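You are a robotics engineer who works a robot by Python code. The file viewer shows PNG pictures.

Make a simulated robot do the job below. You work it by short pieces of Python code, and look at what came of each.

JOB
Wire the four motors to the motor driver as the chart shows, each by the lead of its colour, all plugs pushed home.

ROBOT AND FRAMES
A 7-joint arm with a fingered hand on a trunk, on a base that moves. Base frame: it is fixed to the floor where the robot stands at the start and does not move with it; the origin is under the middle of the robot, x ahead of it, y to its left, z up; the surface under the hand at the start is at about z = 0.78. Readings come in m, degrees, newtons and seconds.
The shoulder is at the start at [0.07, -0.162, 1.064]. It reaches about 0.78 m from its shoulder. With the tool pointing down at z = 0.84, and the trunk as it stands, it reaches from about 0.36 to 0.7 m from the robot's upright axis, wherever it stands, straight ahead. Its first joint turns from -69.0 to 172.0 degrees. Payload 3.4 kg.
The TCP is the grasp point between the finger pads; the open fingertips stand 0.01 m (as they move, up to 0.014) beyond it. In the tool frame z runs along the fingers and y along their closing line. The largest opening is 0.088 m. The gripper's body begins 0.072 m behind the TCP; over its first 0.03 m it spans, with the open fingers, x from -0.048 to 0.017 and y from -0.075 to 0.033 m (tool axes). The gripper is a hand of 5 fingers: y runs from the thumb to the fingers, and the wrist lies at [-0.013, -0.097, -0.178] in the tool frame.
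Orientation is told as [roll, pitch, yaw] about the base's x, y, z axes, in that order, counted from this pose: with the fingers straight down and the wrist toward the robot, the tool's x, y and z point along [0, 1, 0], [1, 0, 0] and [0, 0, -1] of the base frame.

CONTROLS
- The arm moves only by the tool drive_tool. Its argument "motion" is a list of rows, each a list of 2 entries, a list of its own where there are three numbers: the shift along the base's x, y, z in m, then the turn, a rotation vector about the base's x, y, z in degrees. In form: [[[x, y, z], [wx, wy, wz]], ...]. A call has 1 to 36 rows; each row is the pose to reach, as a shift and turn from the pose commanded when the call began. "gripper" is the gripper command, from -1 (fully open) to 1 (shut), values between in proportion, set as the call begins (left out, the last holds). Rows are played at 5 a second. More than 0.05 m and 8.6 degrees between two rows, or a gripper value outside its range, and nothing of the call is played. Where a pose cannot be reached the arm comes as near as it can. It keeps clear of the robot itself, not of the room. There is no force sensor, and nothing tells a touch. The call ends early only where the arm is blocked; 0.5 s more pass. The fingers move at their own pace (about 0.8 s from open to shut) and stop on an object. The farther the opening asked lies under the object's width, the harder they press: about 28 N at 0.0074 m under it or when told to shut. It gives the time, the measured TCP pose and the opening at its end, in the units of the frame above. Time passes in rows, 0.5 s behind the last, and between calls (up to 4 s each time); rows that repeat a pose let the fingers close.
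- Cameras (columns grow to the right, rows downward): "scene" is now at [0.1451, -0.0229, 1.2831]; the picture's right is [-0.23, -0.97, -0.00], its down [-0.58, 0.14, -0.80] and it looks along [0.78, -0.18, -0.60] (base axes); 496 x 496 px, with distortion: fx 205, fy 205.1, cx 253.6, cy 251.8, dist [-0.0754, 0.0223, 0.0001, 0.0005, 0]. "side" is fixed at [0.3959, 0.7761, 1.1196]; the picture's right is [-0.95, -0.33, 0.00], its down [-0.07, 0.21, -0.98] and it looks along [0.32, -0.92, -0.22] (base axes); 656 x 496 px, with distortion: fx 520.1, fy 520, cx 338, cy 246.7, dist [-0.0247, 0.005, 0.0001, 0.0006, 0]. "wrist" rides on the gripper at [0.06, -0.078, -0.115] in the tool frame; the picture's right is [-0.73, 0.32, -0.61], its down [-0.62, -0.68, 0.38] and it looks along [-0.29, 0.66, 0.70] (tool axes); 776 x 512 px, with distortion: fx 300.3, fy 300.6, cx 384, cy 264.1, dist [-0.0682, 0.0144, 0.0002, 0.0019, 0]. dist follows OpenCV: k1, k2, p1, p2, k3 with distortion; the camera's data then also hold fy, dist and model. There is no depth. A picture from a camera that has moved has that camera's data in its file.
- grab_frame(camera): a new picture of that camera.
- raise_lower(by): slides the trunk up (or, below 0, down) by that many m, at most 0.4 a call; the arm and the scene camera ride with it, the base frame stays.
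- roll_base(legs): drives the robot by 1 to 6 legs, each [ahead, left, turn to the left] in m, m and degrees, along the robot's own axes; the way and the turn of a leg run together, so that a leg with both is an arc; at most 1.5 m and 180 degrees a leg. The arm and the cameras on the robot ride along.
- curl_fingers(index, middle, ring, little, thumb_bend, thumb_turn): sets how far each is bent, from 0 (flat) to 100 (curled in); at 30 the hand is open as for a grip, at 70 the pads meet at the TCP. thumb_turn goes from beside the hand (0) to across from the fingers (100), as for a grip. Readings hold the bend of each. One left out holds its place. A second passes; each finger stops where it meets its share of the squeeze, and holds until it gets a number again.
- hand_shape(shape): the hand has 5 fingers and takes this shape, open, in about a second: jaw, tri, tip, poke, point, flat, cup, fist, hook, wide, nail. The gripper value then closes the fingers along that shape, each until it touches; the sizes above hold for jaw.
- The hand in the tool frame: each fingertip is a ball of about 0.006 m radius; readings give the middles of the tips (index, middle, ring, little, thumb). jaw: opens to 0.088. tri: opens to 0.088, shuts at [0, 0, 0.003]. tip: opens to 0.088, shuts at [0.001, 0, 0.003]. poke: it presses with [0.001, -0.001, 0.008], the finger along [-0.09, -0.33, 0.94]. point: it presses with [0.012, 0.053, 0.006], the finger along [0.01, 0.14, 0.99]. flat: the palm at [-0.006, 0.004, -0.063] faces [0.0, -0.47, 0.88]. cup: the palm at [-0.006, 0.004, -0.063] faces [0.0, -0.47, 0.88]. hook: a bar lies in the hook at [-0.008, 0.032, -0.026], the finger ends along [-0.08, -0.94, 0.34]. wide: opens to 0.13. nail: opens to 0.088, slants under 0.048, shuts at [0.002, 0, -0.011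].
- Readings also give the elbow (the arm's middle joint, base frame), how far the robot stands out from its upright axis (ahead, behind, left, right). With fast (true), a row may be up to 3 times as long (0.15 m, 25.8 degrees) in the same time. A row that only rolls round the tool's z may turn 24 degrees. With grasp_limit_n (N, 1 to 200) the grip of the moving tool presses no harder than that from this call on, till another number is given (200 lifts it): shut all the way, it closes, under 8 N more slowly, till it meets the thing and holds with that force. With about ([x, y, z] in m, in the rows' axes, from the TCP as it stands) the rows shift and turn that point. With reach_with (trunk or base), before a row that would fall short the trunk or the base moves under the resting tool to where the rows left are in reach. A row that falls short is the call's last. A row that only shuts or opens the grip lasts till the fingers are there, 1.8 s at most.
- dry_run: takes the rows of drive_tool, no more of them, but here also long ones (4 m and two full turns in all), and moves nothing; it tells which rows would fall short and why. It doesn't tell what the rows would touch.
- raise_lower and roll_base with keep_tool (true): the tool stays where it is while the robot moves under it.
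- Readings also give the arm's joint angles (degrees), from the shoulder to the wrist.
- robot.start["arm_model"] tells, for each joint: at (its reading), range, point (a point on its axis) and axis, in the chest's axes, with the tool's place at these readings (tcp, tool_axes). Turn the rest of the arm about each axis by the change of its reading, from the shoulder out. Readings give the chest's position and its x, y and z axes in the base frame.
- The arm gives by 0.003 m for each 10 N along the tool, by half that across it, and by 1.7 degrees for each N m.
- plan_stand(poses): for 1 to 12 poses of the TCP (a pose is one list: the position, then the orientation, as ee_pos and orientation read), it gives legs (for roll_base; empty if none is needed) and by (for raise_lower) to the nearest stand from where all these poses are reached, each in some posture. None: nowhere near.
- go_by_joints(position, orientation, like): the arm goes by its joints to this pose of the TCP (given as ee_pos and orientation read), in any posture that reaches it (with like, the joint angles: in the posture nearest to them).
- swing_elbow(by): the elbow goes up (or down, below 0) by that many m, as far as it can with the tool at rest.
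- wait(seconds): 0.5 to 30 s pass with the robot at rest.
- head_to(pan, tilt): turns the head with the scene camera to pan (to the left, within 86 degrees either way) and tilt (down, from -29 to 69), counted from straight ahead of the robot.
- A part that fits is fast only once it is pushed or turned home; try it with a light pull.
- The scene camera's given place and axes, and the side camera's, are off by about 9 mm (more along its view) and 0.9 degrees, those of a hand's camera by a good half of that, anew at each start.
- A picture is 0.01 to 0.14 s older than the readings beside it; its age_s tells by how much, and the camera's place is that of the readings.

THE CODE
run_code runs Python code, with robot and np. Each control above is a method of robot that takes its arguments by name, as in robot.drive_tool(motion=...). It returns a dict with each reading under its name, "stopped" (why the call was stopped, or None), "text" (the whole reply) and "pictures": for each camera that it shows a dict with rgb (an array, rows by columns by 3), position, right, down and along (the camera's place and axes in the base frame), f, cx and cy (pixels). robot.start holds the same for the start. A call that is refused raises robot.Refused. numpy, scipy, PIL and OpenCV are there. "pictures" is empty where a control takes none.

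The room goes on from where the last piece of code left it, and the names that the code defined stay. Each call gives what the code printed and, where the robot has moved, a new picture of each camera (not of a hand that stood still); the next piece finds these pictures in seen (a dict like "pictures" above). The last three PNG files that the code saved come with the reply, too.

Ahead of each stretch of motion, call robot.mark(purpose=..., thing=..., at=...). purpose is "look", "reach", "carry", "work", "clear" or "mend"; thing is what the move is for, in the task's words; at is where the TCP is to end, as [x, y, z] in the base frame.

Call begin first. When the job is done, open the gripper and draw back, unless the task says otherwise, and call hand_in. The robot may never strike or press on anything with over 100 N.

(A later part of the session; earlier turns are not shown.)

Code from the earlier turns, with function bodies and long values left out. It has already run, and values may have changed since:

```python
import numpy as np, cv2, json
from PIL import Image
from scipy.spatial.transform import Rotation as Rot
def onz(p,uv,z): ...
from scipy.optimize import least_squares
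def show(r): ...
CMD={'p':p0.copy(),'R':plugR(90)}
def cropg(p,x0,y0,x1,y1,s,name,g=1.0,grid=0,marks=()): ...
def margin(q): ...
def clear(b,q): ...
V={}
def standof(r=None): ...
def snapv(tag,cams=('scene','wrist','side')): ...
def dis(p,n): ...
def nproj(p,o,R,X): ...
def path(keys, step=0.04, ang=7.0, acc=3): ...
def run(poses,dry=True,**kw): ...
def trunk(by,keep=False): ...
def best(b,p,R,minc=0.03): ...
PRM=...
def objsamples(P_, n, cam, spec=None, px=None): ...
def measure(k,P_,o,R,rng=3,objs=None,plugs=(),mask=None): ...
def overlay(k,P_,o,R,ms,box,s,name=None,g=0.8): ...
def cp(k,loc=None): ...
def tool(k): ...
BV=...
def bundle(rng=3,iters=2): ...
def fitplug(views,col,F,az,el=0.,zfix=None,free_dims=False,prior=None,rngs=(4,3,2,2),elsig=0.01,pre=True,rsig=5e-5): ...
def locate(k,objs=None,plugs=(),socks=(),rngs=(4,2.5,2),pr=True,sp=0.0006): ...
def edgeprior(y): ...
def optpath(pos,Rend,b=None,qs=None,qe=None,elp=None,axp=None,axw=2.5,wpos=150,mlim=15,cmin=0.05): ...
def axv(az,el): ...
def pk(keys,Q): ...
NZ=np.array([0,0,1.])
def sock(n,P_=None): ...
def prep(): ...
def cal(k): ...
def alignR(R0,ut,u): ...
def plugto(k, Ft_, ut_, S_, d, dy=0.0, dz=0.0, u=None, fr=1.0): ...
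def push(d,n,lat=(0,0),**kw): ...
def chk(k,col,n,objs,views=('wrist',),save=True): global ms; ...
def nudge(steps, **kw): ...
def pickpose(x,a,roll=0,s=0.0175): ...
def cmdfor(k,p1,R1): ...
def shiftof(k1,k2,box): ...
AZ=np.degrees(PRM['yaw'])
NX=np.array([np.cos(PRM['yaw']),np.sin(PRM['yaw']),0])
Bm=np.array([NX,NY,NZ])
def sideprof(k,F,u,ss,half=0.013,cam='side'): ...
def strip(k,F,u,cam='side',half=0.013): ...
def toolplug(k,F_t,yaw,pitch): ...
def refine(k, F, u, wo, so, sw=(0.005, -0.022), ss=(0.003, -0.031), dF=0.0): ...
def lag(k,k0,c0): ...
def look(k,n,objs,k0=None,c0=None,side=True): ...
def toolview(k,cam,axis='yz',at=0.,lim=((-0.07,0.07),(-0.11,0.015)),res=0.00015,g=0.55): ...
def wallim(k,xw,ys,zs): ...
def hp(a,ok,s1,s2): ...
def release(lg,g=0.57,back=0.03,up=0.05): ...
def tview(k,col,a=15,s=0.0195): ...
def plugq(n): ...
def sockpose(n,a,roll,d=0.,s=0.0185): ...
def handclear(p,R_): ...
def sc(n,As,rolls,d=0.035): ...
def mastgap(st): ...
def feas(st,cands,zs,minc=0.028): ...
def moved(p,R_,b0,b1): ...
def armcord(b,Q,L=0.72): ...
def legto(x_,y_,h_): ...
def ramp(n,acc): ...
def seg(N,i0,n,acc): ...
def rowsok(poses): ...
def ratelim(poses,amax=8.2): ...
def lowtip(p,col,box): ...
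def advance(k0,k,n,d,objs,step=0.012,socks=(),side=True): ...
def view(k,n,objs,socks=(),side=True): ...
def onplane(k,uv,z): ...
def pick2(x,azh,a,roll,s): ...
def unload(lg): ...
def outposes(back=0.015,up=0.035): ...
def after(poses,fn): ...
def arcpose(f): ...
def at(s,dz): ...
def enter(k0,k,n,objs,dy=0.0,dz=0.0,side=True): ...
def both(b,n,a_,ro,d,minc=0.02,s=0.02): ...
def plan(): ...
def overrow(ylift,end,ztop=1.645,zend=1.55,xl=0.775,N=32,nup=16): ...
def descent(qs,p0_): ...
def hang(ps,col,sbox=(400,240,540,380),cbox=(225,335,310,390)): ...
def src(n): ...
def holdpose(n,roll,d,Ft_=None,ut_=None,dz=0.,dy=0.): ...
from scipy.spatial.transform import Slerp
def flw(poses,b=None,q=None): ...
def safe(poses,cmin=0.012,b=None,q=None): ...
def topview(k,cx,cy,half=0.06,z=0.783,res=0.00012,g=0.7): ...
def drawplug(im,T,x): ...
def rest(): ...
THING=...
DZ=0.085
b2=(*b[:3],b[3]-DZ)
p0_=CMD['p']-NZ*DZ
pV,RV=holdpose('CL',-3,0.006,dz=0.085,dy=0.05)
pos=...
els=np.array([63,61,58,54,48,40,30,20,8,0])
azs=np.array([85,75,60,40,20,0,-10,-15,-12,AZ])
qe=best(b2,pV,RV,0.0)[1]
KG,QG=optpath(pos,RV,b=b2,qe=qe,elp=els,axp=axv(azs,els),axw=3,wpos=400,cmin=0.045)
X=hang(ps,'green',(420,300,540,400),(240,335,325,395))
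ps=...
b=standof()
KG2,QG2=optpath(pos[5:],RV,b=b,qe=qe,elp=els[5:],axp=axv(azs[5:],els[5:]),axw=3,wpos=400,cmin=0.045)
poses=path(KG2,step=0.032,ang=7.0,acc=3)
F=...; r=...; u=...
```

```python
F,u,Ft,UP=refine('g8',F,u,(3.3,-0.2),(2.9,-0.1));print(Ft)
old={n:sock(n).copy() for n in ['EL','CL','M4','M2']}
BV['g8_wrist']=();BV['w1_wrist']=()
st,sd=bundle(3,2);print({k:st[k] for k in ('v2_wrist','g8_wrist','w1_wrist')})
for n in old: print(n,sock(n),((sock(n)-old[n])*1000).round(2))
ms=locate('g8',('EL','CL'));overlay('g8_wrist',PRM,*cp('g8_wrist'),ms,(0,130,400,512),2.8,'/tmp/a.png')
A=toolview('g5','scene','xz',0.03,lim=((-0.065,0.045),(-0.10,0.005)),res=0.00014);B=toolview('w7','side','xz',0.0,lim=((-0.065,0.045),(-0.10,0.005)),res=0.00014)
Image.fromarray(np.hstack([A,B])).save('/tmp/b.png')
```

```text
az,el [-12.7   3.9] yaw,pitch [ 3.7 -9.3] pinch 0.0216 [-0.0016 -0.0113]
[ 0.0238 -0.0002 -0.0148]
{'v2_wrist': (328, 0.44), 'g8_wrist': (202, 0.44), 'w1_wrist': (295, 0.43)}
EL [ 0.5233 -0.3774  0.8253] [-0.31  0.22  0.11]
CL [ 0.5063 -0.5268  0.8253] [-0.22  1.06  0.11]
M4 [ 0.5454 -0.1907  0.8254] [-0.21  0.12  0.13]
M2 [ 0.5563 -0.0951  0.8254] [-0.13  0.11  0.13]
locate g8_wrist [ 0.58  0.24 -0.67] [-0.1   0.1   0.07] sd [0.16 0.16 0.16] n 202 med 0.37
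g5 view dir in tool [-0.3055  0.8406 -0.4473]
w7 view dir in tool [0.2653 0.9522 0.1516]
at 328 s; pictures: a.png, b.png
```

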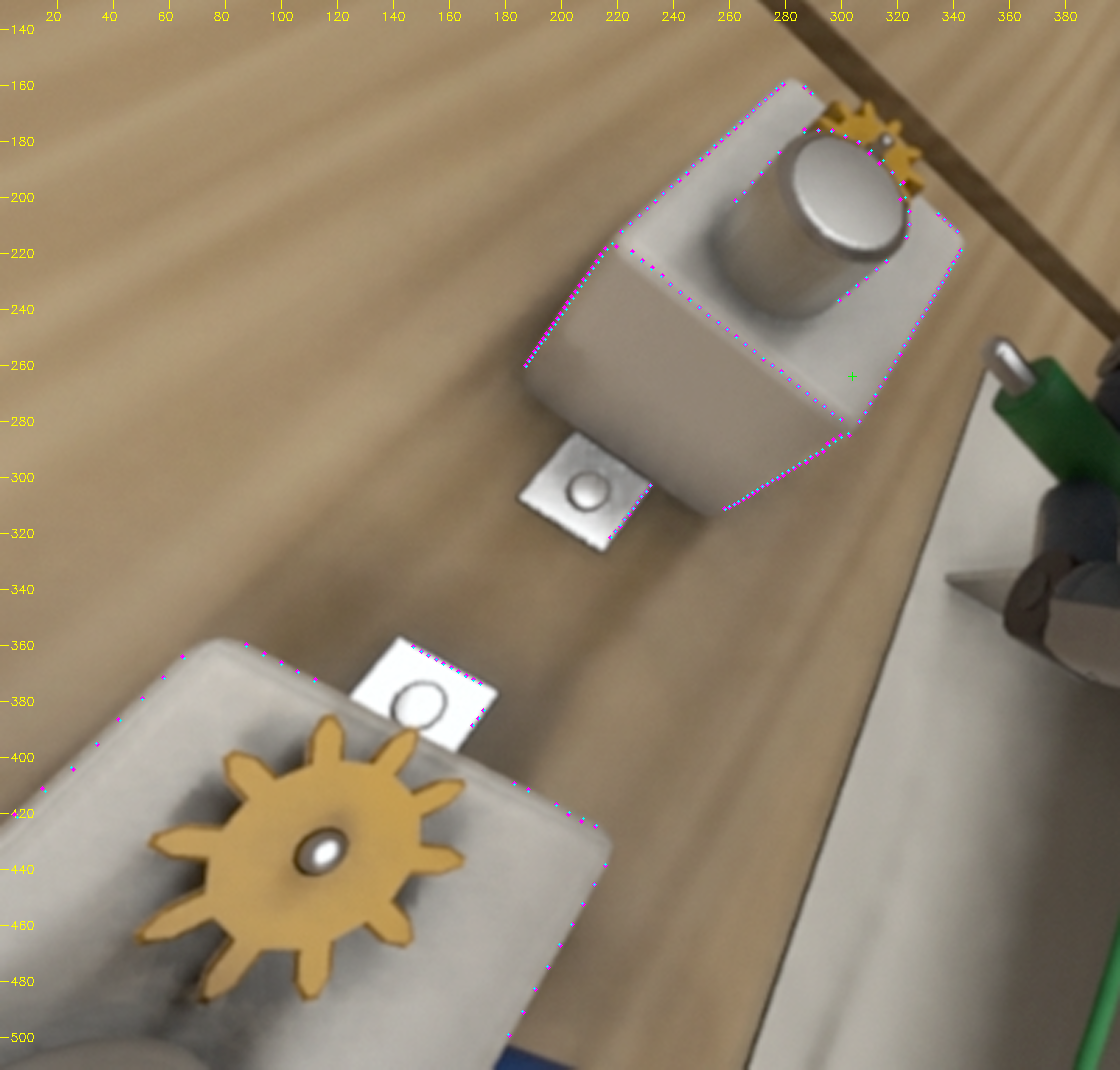

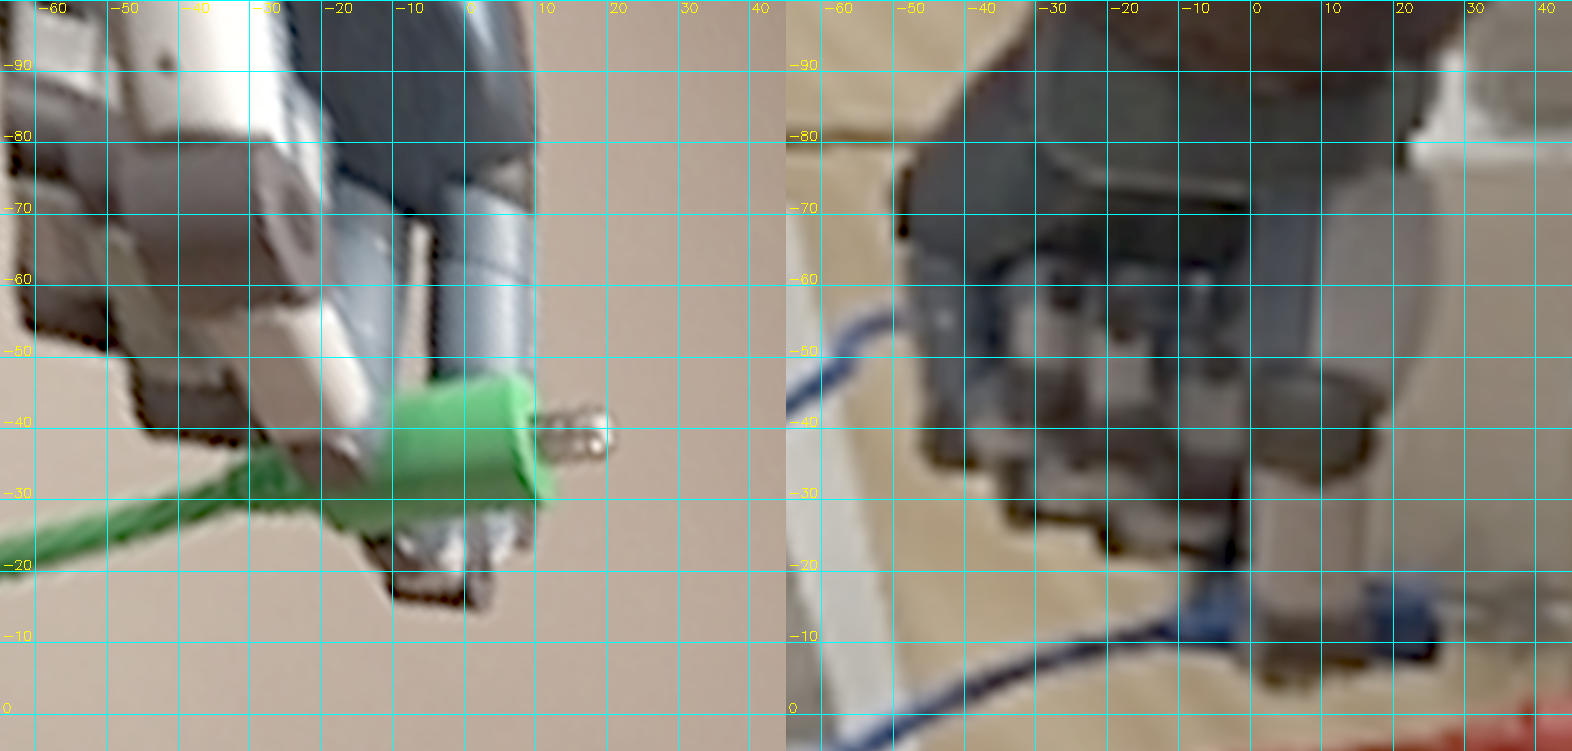

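```python
k1=cmdfor('g8',*holdpose('CL',-5,0.013,dz=0.055,dy=0.027));k2=cmdfor('g8',*holdpose('CL',-5,0.017,dz=0.018,dy=0.007));k3=cmdfor('g8',*holdpose('CL',-5,0.017))
S=Slerp([0,1],Rot.from_matrix([CMD['R'],k3[1]]))
keys=[(k1[0],S(0.55).as_matrix()),(k2[0],S(0.95).as_matrix()),k3]
poses=path(keys,step=0.014,ang=5,acc=3);print(len(poses))
t,Rt=tool('g8');off=t-CMD['p']
for p,R_ in poses: print((Bm@(p+off+R_@(Ft+UP*0.0095)-sock('CL'))*1000).round(0),end=' ')
if safe([(p+off,R_) for p,R_ in poses],0.004):
    robot.mark(purpose='carry',thing=THING,at=[float(v) for v in k3[0]])
    r=run(poses);show(r);print(clear(standof(),np.array(r['joint angles'])))
    F,u=view('g9','CL',('CL',))
    cropg(V['g9_side'],410,170,540,320,7,'/tmp/b.png',g=0.7,grid=20)
```

```text
10
[ 5. 42. 85.] [ 3. 38. 78.] [-1. 32. 68.] [-4. 26. 57.] [-5. 20. 46.] [-7. 14. 35.] [-7.  9. 24.] [-8.  4. 12.] [-8.  1.  4.] [-8. -0.  0.] chart clearance (0.009, 'hand') 6 end q [ -15.   71.  -82.   60. -122.   31.  -22.] min margin 36 err 0.04
stopped None
time_s 330.2
ee_pos [0.4633, -0.5256, 0.8139]
orientation [-9.6, -4.6, -93.1]
gripper_width 0.0066
bend [74.0, 100.0, 100.0, 100.0, 50.0, 100.0]
fingertips [[0.0034, 0.0077, -0.0107], [-0.0074, -0.002, -0.0485], [-0.0209, -0.0031, -0.0553], [-0.0313, -0.0041, -0.0593], [0.0048, -0.0106, -0.0114]]
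joint angles [-15.3, 71.2, -81.2, 61.3, -122.1, 31.0, -21.4]
elbow [0.4623, -0.3353, 1.2355]
robot x, y, heading [0.1446, -0.0202, 40.1]
chest position [0.1485, -0.0223, 1.359]
(0.014, 'hand')
locate g9_wrist [-0.38 -0.66  0.38] [-0.02 -0.07 -0.07] sd [0.11 0.11 0.1 ] n 169 med 0.34
rel [-17.8  -0.9   0.1] az,el [-6.8  0.1]
at 330 s; pictures: scene, wrist, side, a.png, b.png
```

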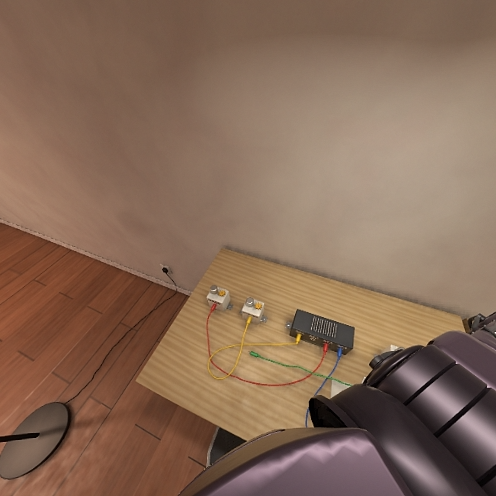

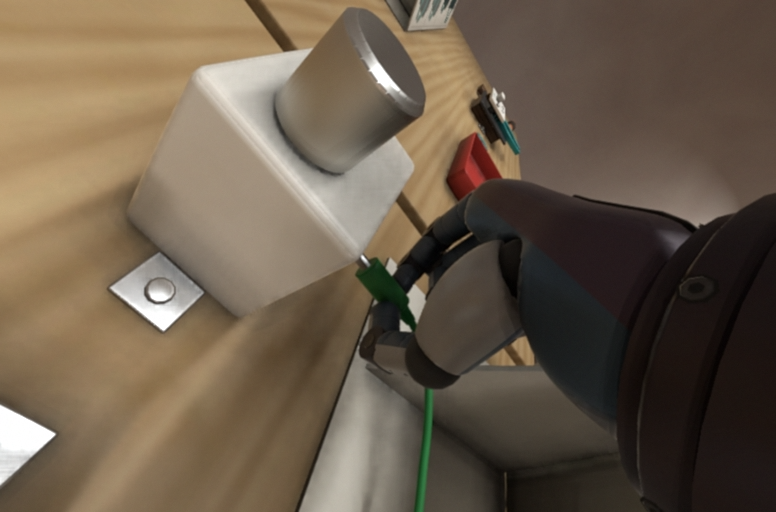

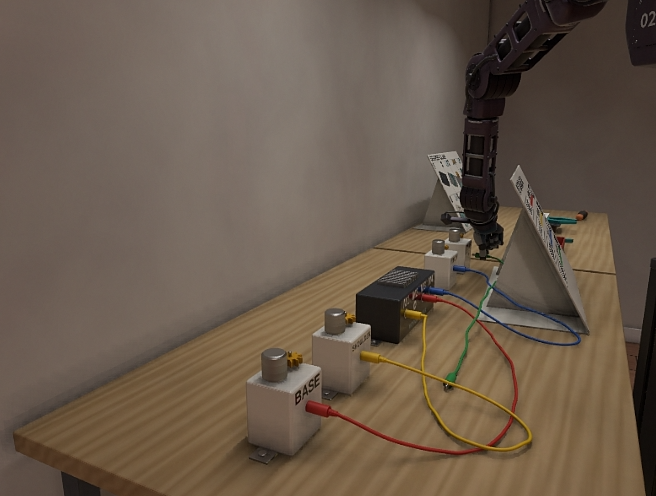

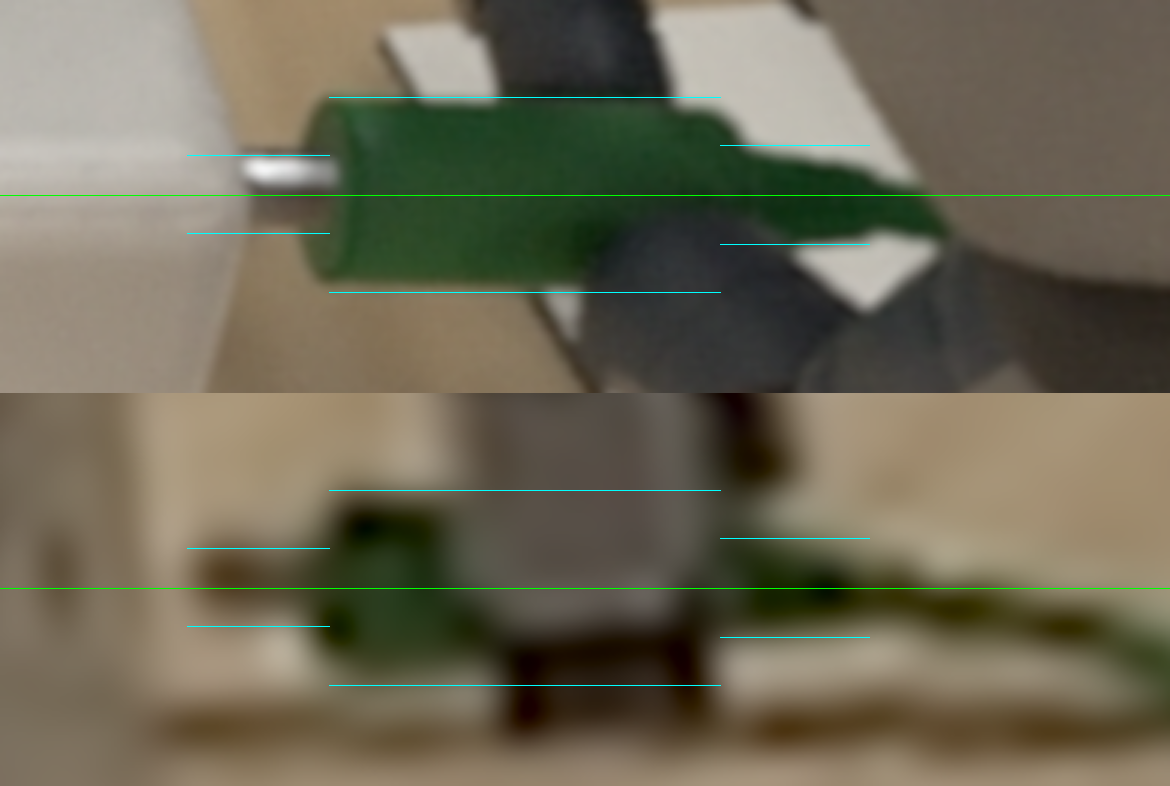

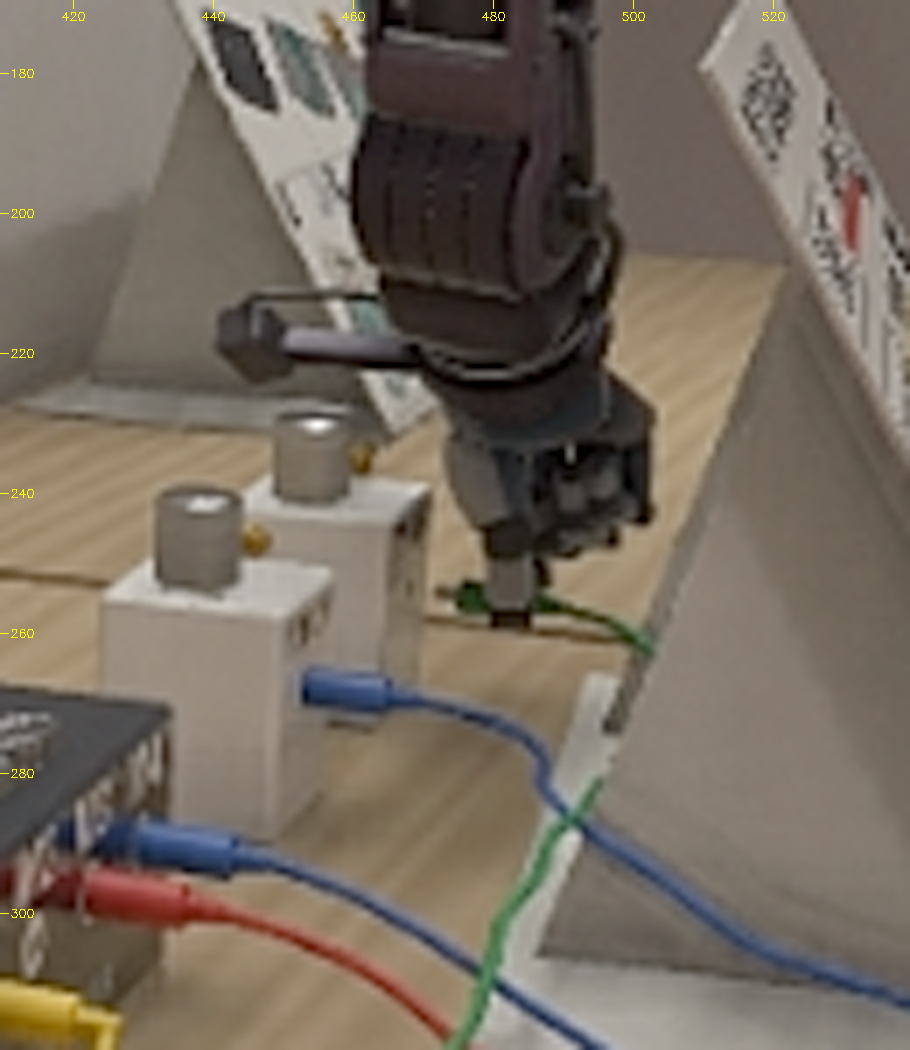

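```python
ims=[robot.grab_frame(camera='side')['pictures']['side']['rgb'].astype(float) for i in range(10)]
V['g9m_side']=dict(V['g9_side'],rgb=np.mean(ims,0).round().astype(np.uint8))
o,R=cp('g9m_side');ms=measure('g9m_side',PRM,o,R,1.5,('CL','EL'),())
for n,sp,ok,e,nr,sig in ms:
    X=objsamples(PRM,n,o,sp)[0];d=((dis(V['g9_side'],e)-dis(V['g9_side'],nproj(V['g9_side'],o,R,X[ok])))*nr).sum(1)
    sol=least_squares(lambda s:nr@s-d,[0,0],loss='soft_l1',f_scale=0.15).x;print(n,len(d),sol)
A=overlay('g9m_side',PRM,o,R,ms,(440,225,500,275),16,None)
B=np.vstack([strip('g9m',sock('CL'),NX),strip('g9m',sock('EL'),NX)])
Image.fromarray(A).save('/tmp/a.png');Image.fromarray(B).save('/tmp/b.png')
```

```text
CL 61 [ 0.0551 -0.2848]
EL 78 [0.0157 0.0614]
at 330 s; pictures: a.png, b.png
```

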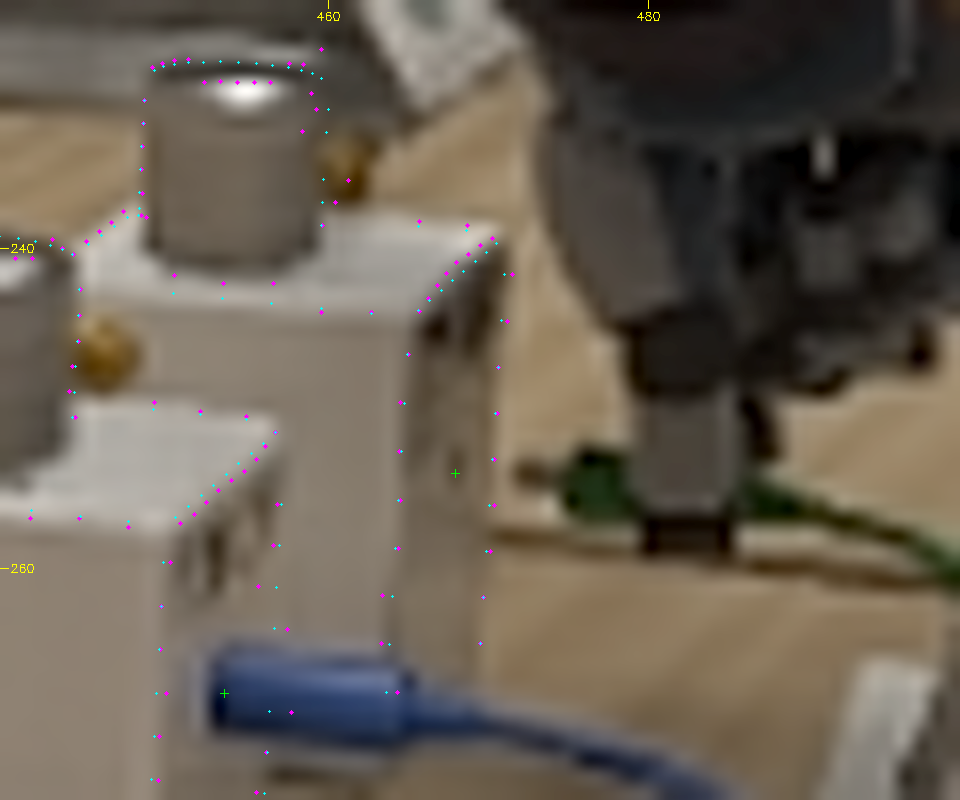

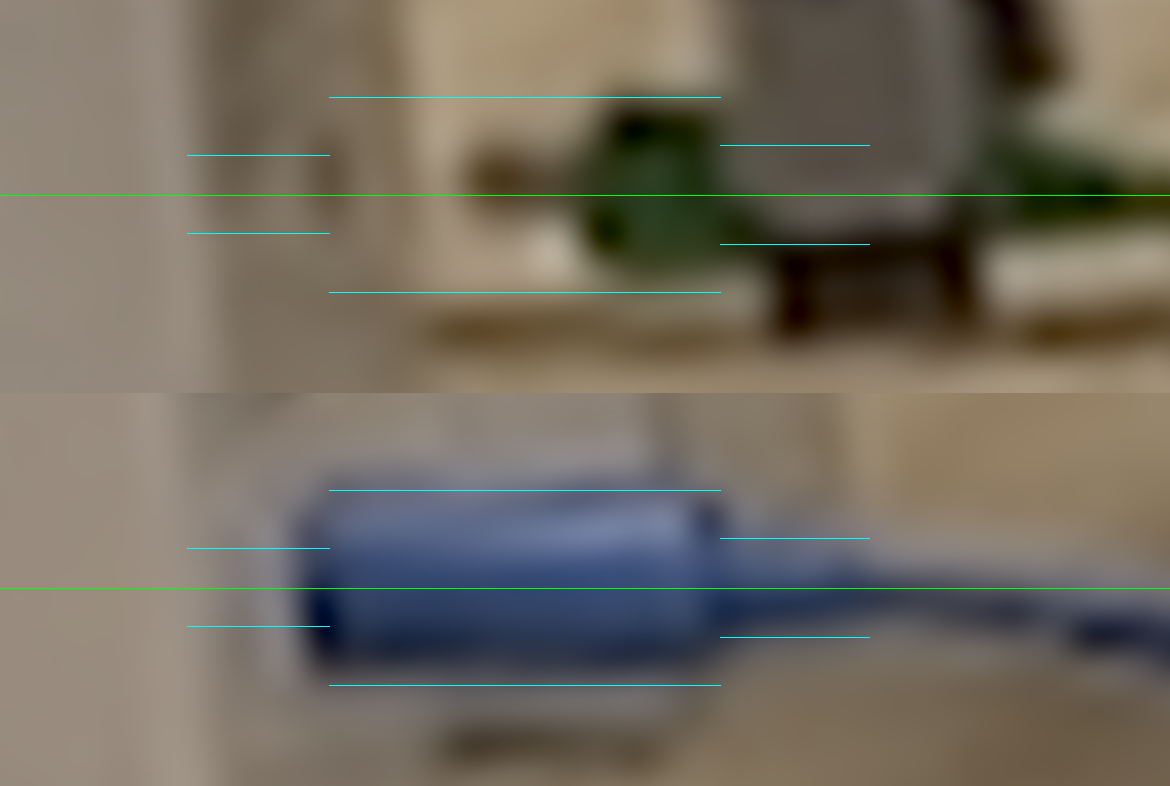

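```python
F,u,Ft,UP=refine('g9',F,u,(0.45,-0.25),(-0.15,-0.6),dF=0.2);print((Bm@(F-sock('CL'))*1000).round(1))
S_=sock('CL');poses=[plugto('g9',Ft,UP,S_,d) for d in (0.0155,0.013,0.011,0.009,0.007,0.0055)]
robot.mark(purpose='work',thing=THING,at=[float(v) for v in plugto('g9',Ft,UP,S_,0)[0]])
c0=CMD['p'].copy();r=run(poses);look('g10','CL',('CL',),'g9',c0)
```

```text
az,el [-8.6  0.5] yaw,pitch [ 5.5 -9.5] pinch 0.0219 [-0.0014 -0.0108]
[-17.6  -1.8  -0.3]
locate g10_wrist [ 0.12 -0.82 -1.17] [-0.01  0.04 -0.03] sd [0.11 0.12 0.11] n 162 med 0.25
rigid front rel [-6.  -0.3 -1.4] tips [[0.0035, 0.0075, -0.0096], [0.0019, -0.0111, -0.0106]] 0.0062
lag [0.5 0.3 1.4]
at 332 s; pictures: scene, wrist, side, a.png
```

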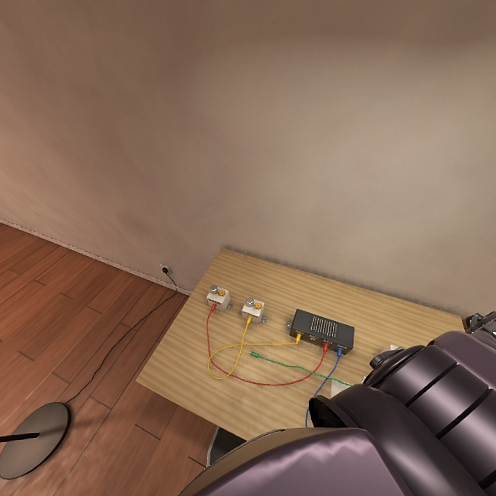

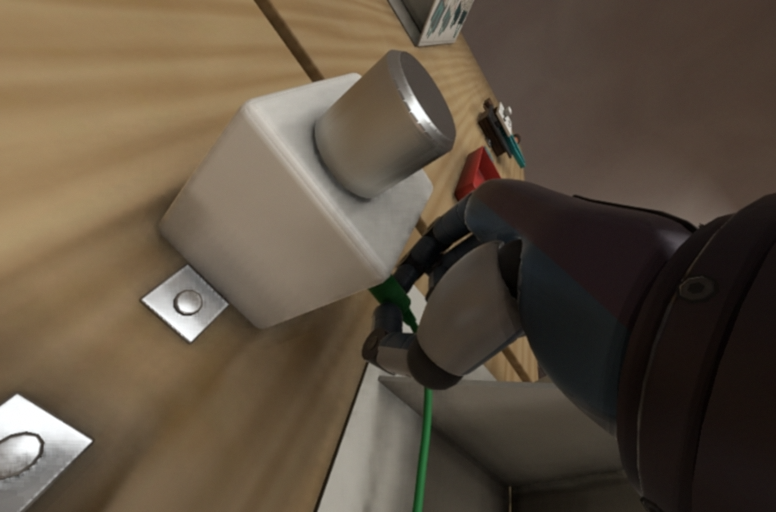

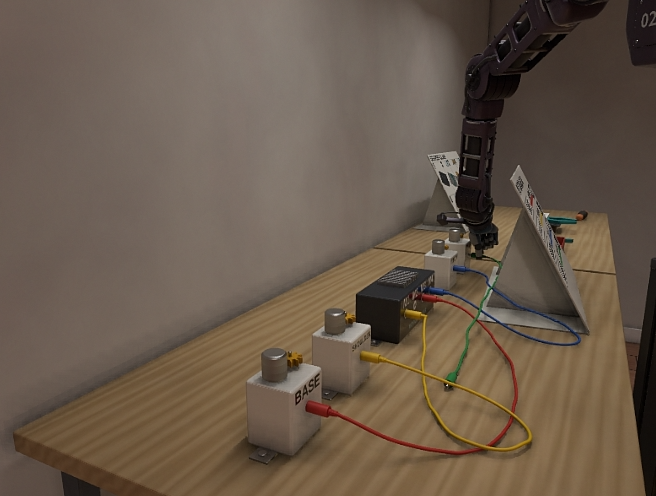

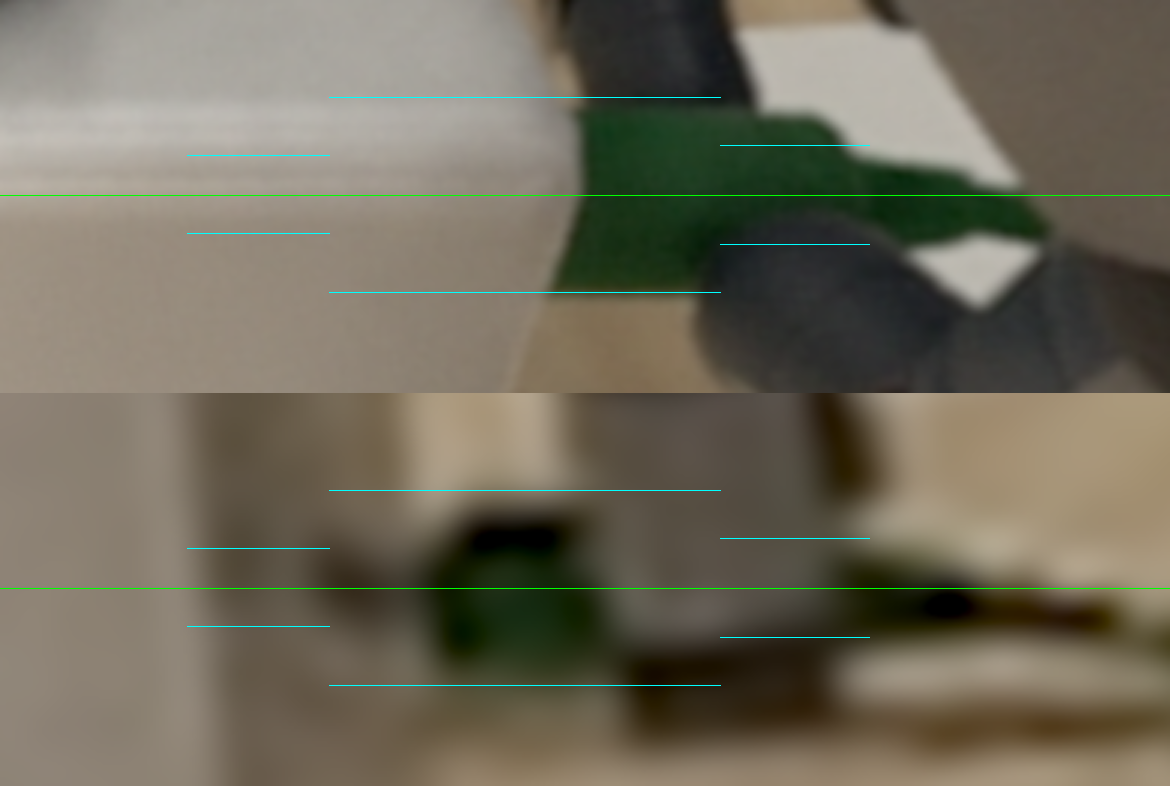

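```python
robot.mark(purpose='work',thing=THING,at=[float(v) for v in CMD['p']+NX*0.007])
c1=CMD['p'].copy()
steps=[(0.6,0.2,0.9,0,0)]+[(0.6+12.4*f,0.2+0.8*f,0.9-0.6*f,-2*f,0) for f in np.arange(1,7)/6]
r=nudge(steps,grasp_limit_n=20);look('g11','CL',('CL',),'g10',c1);print(r['joint angles'],clear(standof(),np.array(r['joint angles'])))
```

```text
locate g11_wrist [ 0.39 -1.08 -0.49] [-0.01  0.07  0.02] sd [0.11 0.13 0.13] n 130 med 0.38
rigid front rel [ 3.1 -1.2 -1. ] tips [[0.0035, 0.0075, -0.0096], [0.0, -0.0102, -0.0123]] 0.0062
lag [ 4.   1.1 -0.3]
[-12.7, 70.2, -80.6, 55.8, -113.5, 31.8, -33.2] (0.027, 'hand')
at 334 s; pictures: scene, wrist, side, a.png
```

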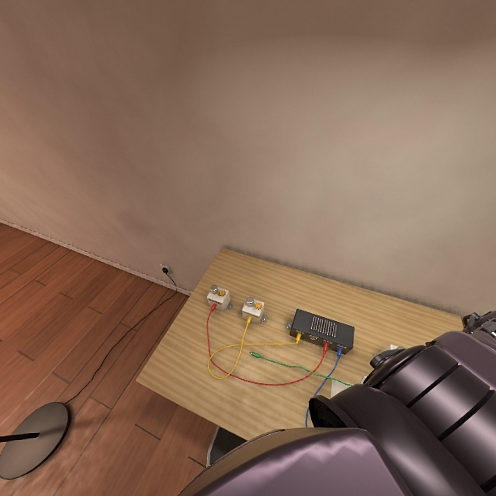

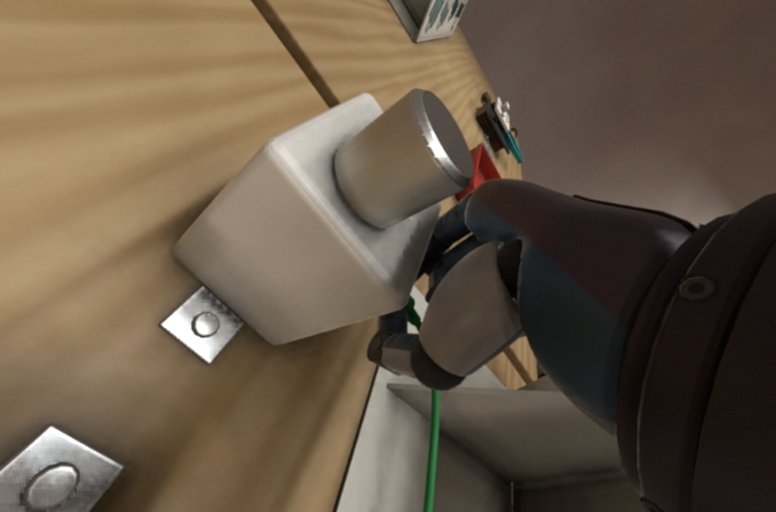

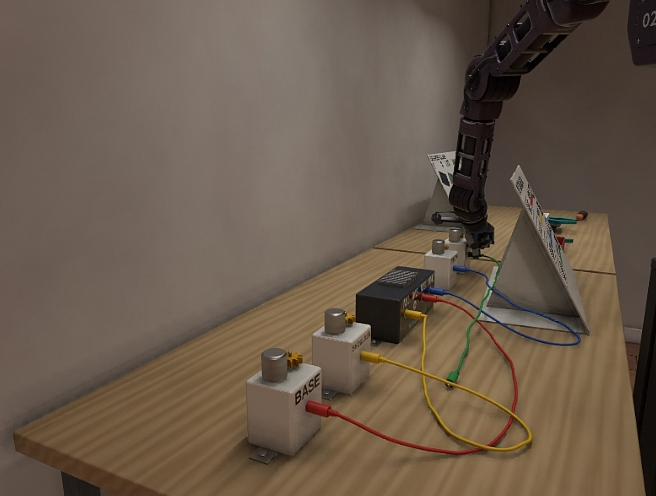

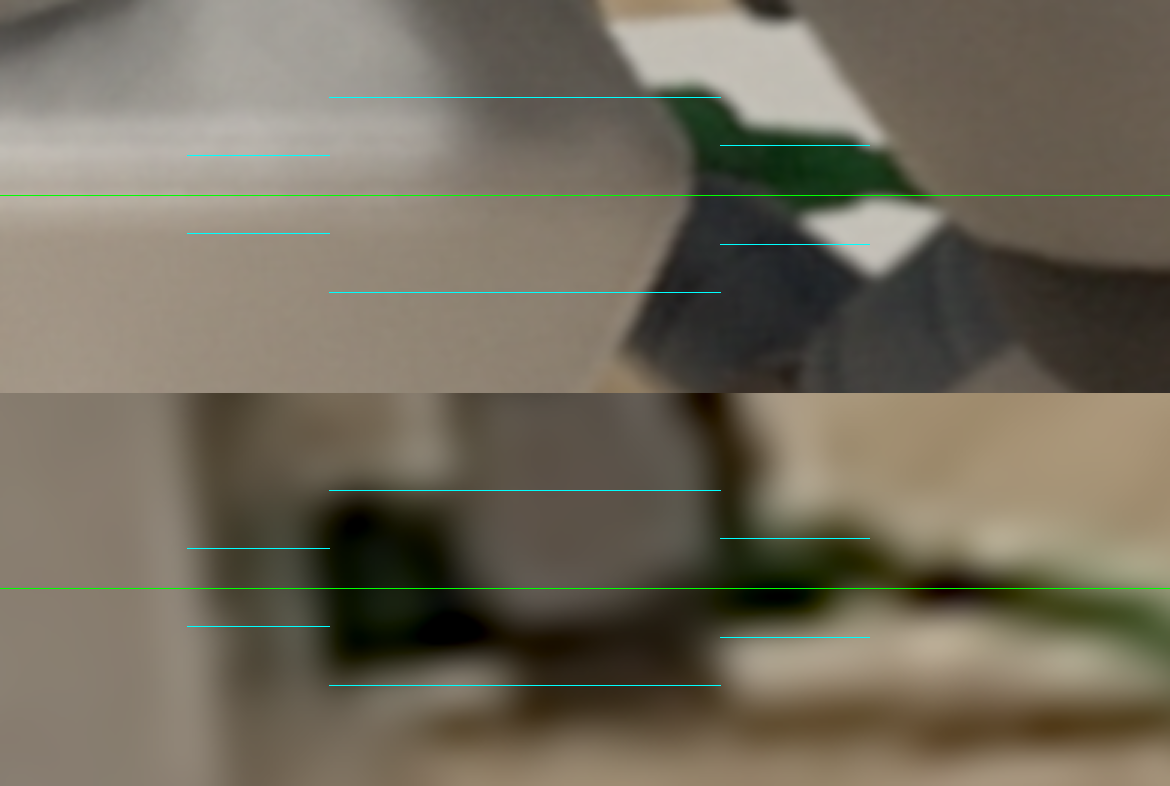

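```python
r=nudge([(1.0,0.8,-0.2,0,0),(2.0,1.5,-0.5,0,0)]);look('g12','CL',('CL',),'g10',c1)
```

```text
locate g12_wrist [-0.62 -0.96 -0.64] [-0.02  0.11  0.02] sd [0.11 0.13 0.13] n 134 med 0.39
rigid front rel [ 3.6 -0.4 -1.2] tips [[0.002, 0.0091, -0.01], [0.0, -0.0102, -0.0123]] 0.0062
lag [ 5.5  1.9 -0.7]
at 334 s; pictures: scene, wrist, side, a.png
```

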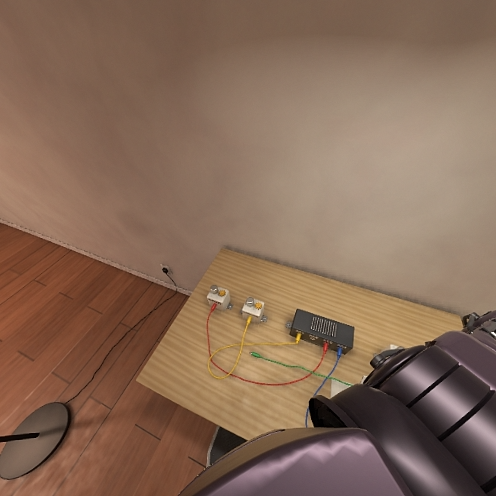

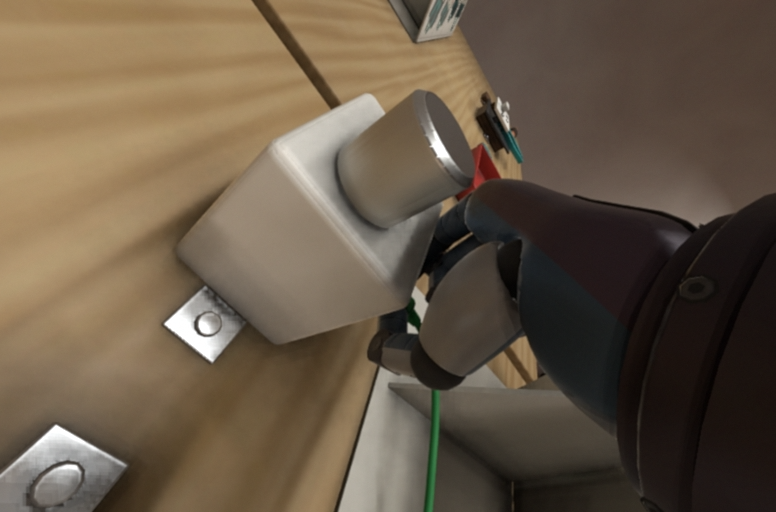

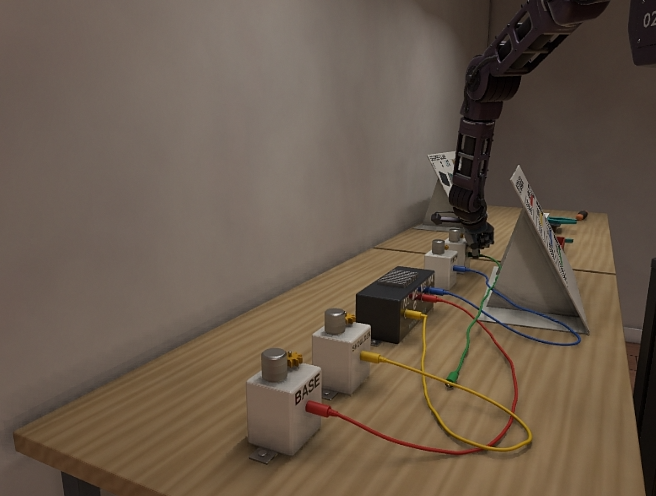

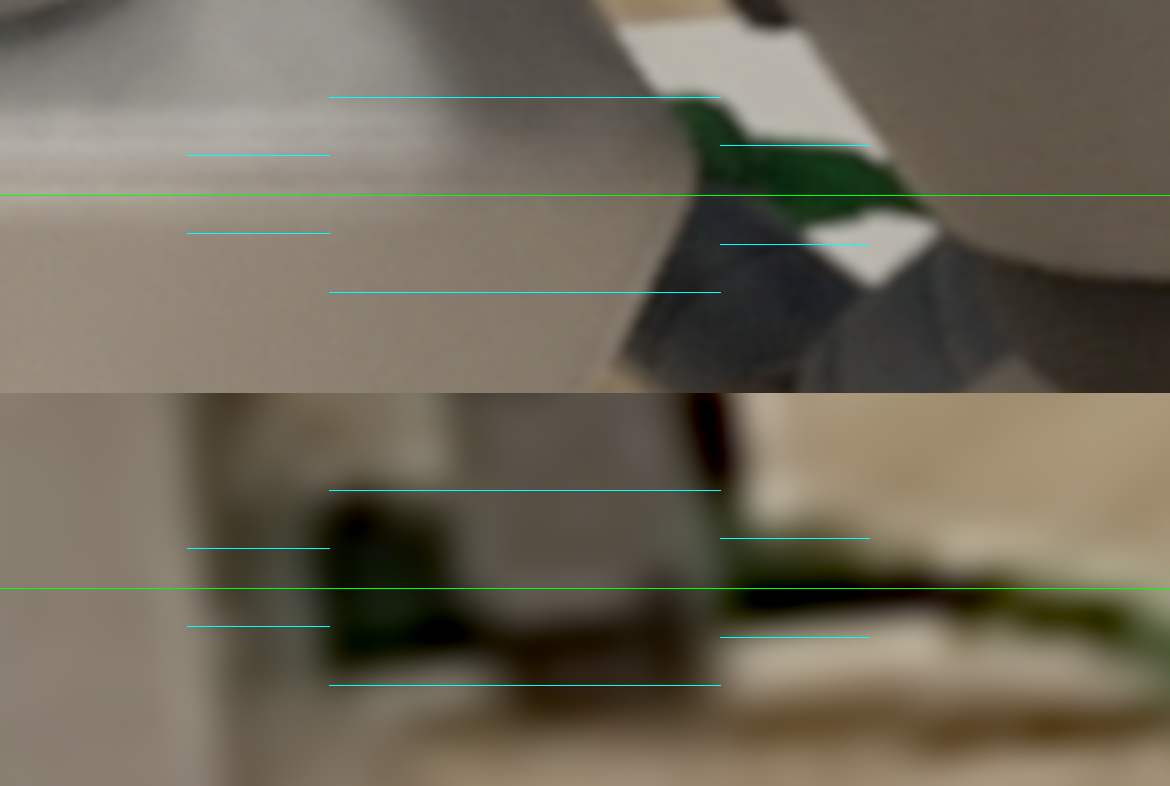

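```python
r=nudge([(0.5,0.8,-0.1,0,0),(1.0,1.5,-0.3,0,0)]);look('g13','CL',('CL',),'g10',c1)
Image.fromarray(np.vstack([strip(k,sock('CL'),NX,'wrist') for k in ('g11','g12','g13')])).save('/tmp/b.png')
```

```text
locate g13_wrist [ 0.43 -1.59 -0.61] [-0.02  0.07  0.04] sd [0.11 0.13 0.14] n 135 med 0.43
rigid front rel [ 4.2  0.4 -1. ] tips [[0.002, 0.0091, -0.01], [0.0016, -0.0104, -0.0125]] 0.0056
lag [ 5.9  2.5 -1.1]
at 335 s; pictures: scene, wrist, side, a.png, b.png
```

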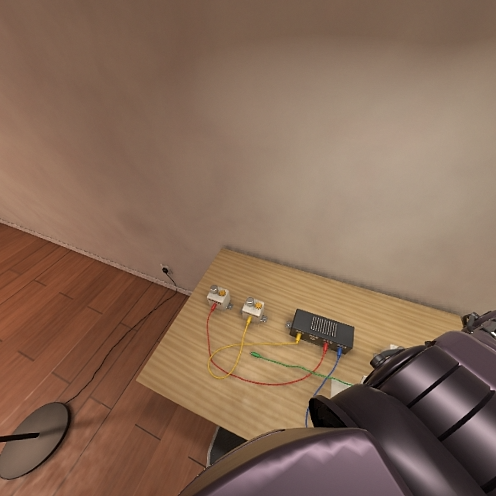

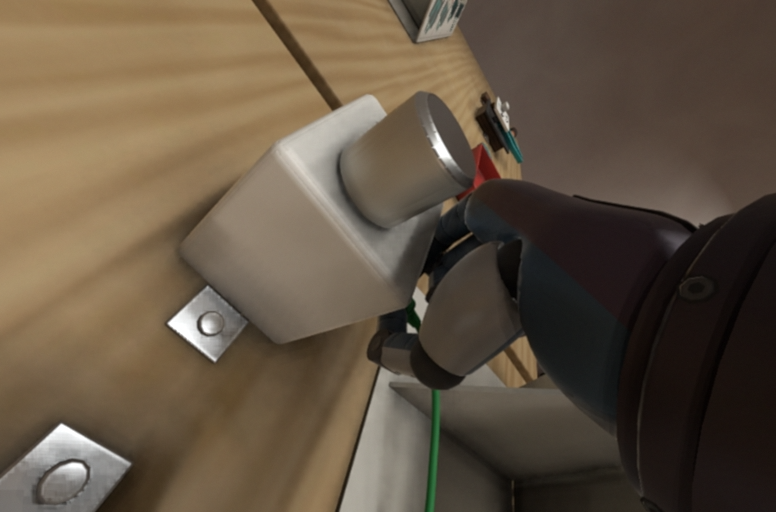

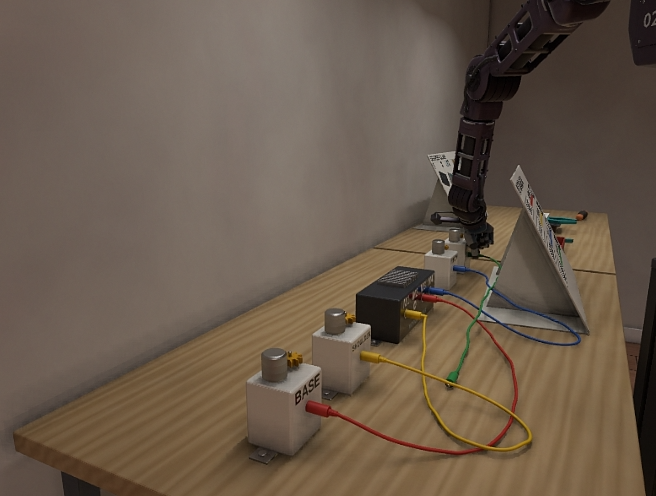

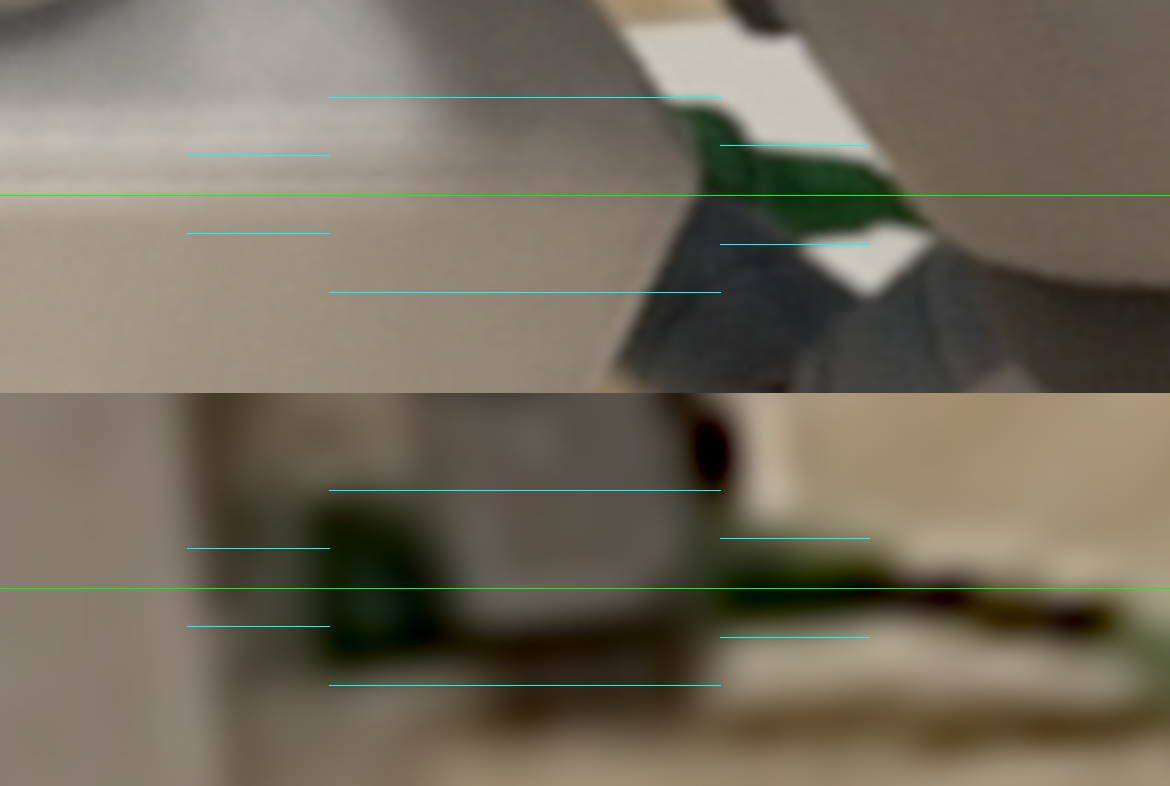

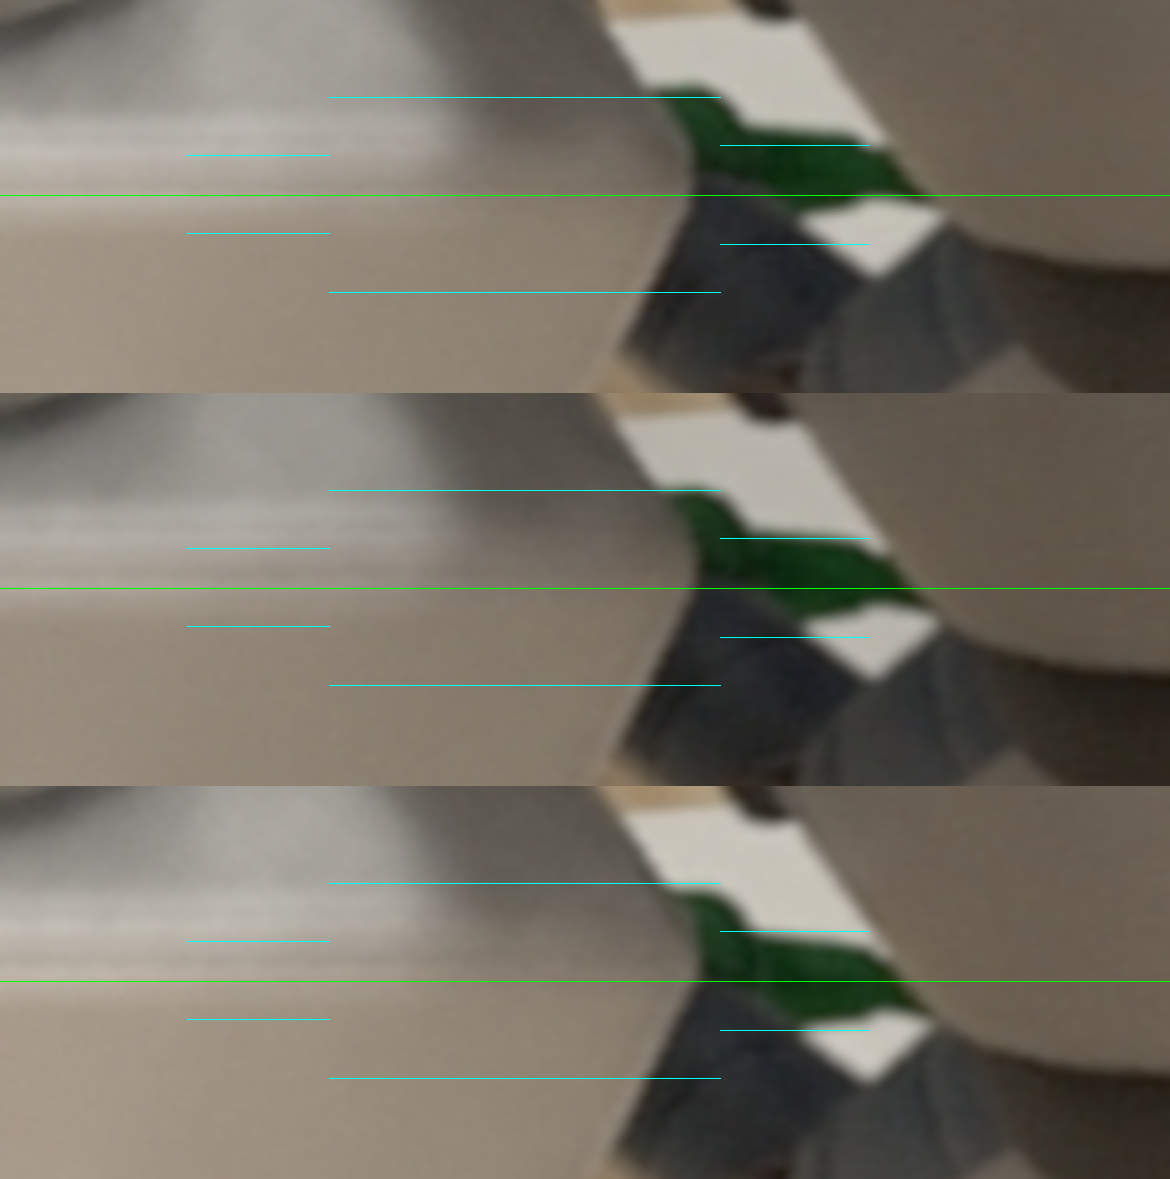

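```python
ps=snapv('g14')
cropg(ps['scene'],215,320,335,400,9,'/tmp/a.png',g=0.8,grid=10);cropg(ps['side'],405,320,525,420,9,'/tmp/b.png',g=0.8,grid=10)
cs,cc_=cal('g14_side'),cal('g14_scene')
Fg=onz(cs,(448.5,384.5),0.7865);print(Fg)
xf,M,rm=fitplug(['g14_side','g14_scene'],'green',Fg,np.radians(80),0.,zfix=0.7865,pre=False,rngs=(3,2,1.5));print(xf,np.degrees(xf[3]),rm)
b=standof()
for az_ in (70,78,85):
    print(az_,[[(lambda w:None if w is None else round(w[0]))(best((*b[:3],cz),*pick2(xf,az_,a_,ro,0.02))) for a_,ro in ((0,0),(-4,0),(0,3))] for cz in (1.40,1.43,1.445)])
```

```text
[0.4673 0.1083 0.7865]
[ 0.4675  0.1029  0.7865  1.4513 -0.0003  0.026   0.0065] 83.15131600103975 [0.11, 0.8]
70 [[7, 7, 9], [11, 12, 13], [14, 14, 15]]
78 [[6, 7, 10], [10, 11, 10], [10, 12, 11]]
85 [[6, 6, 6], [6, 9, 6], [7, 9, 7]]
at 335 s; pictures: a.png, b.png
```

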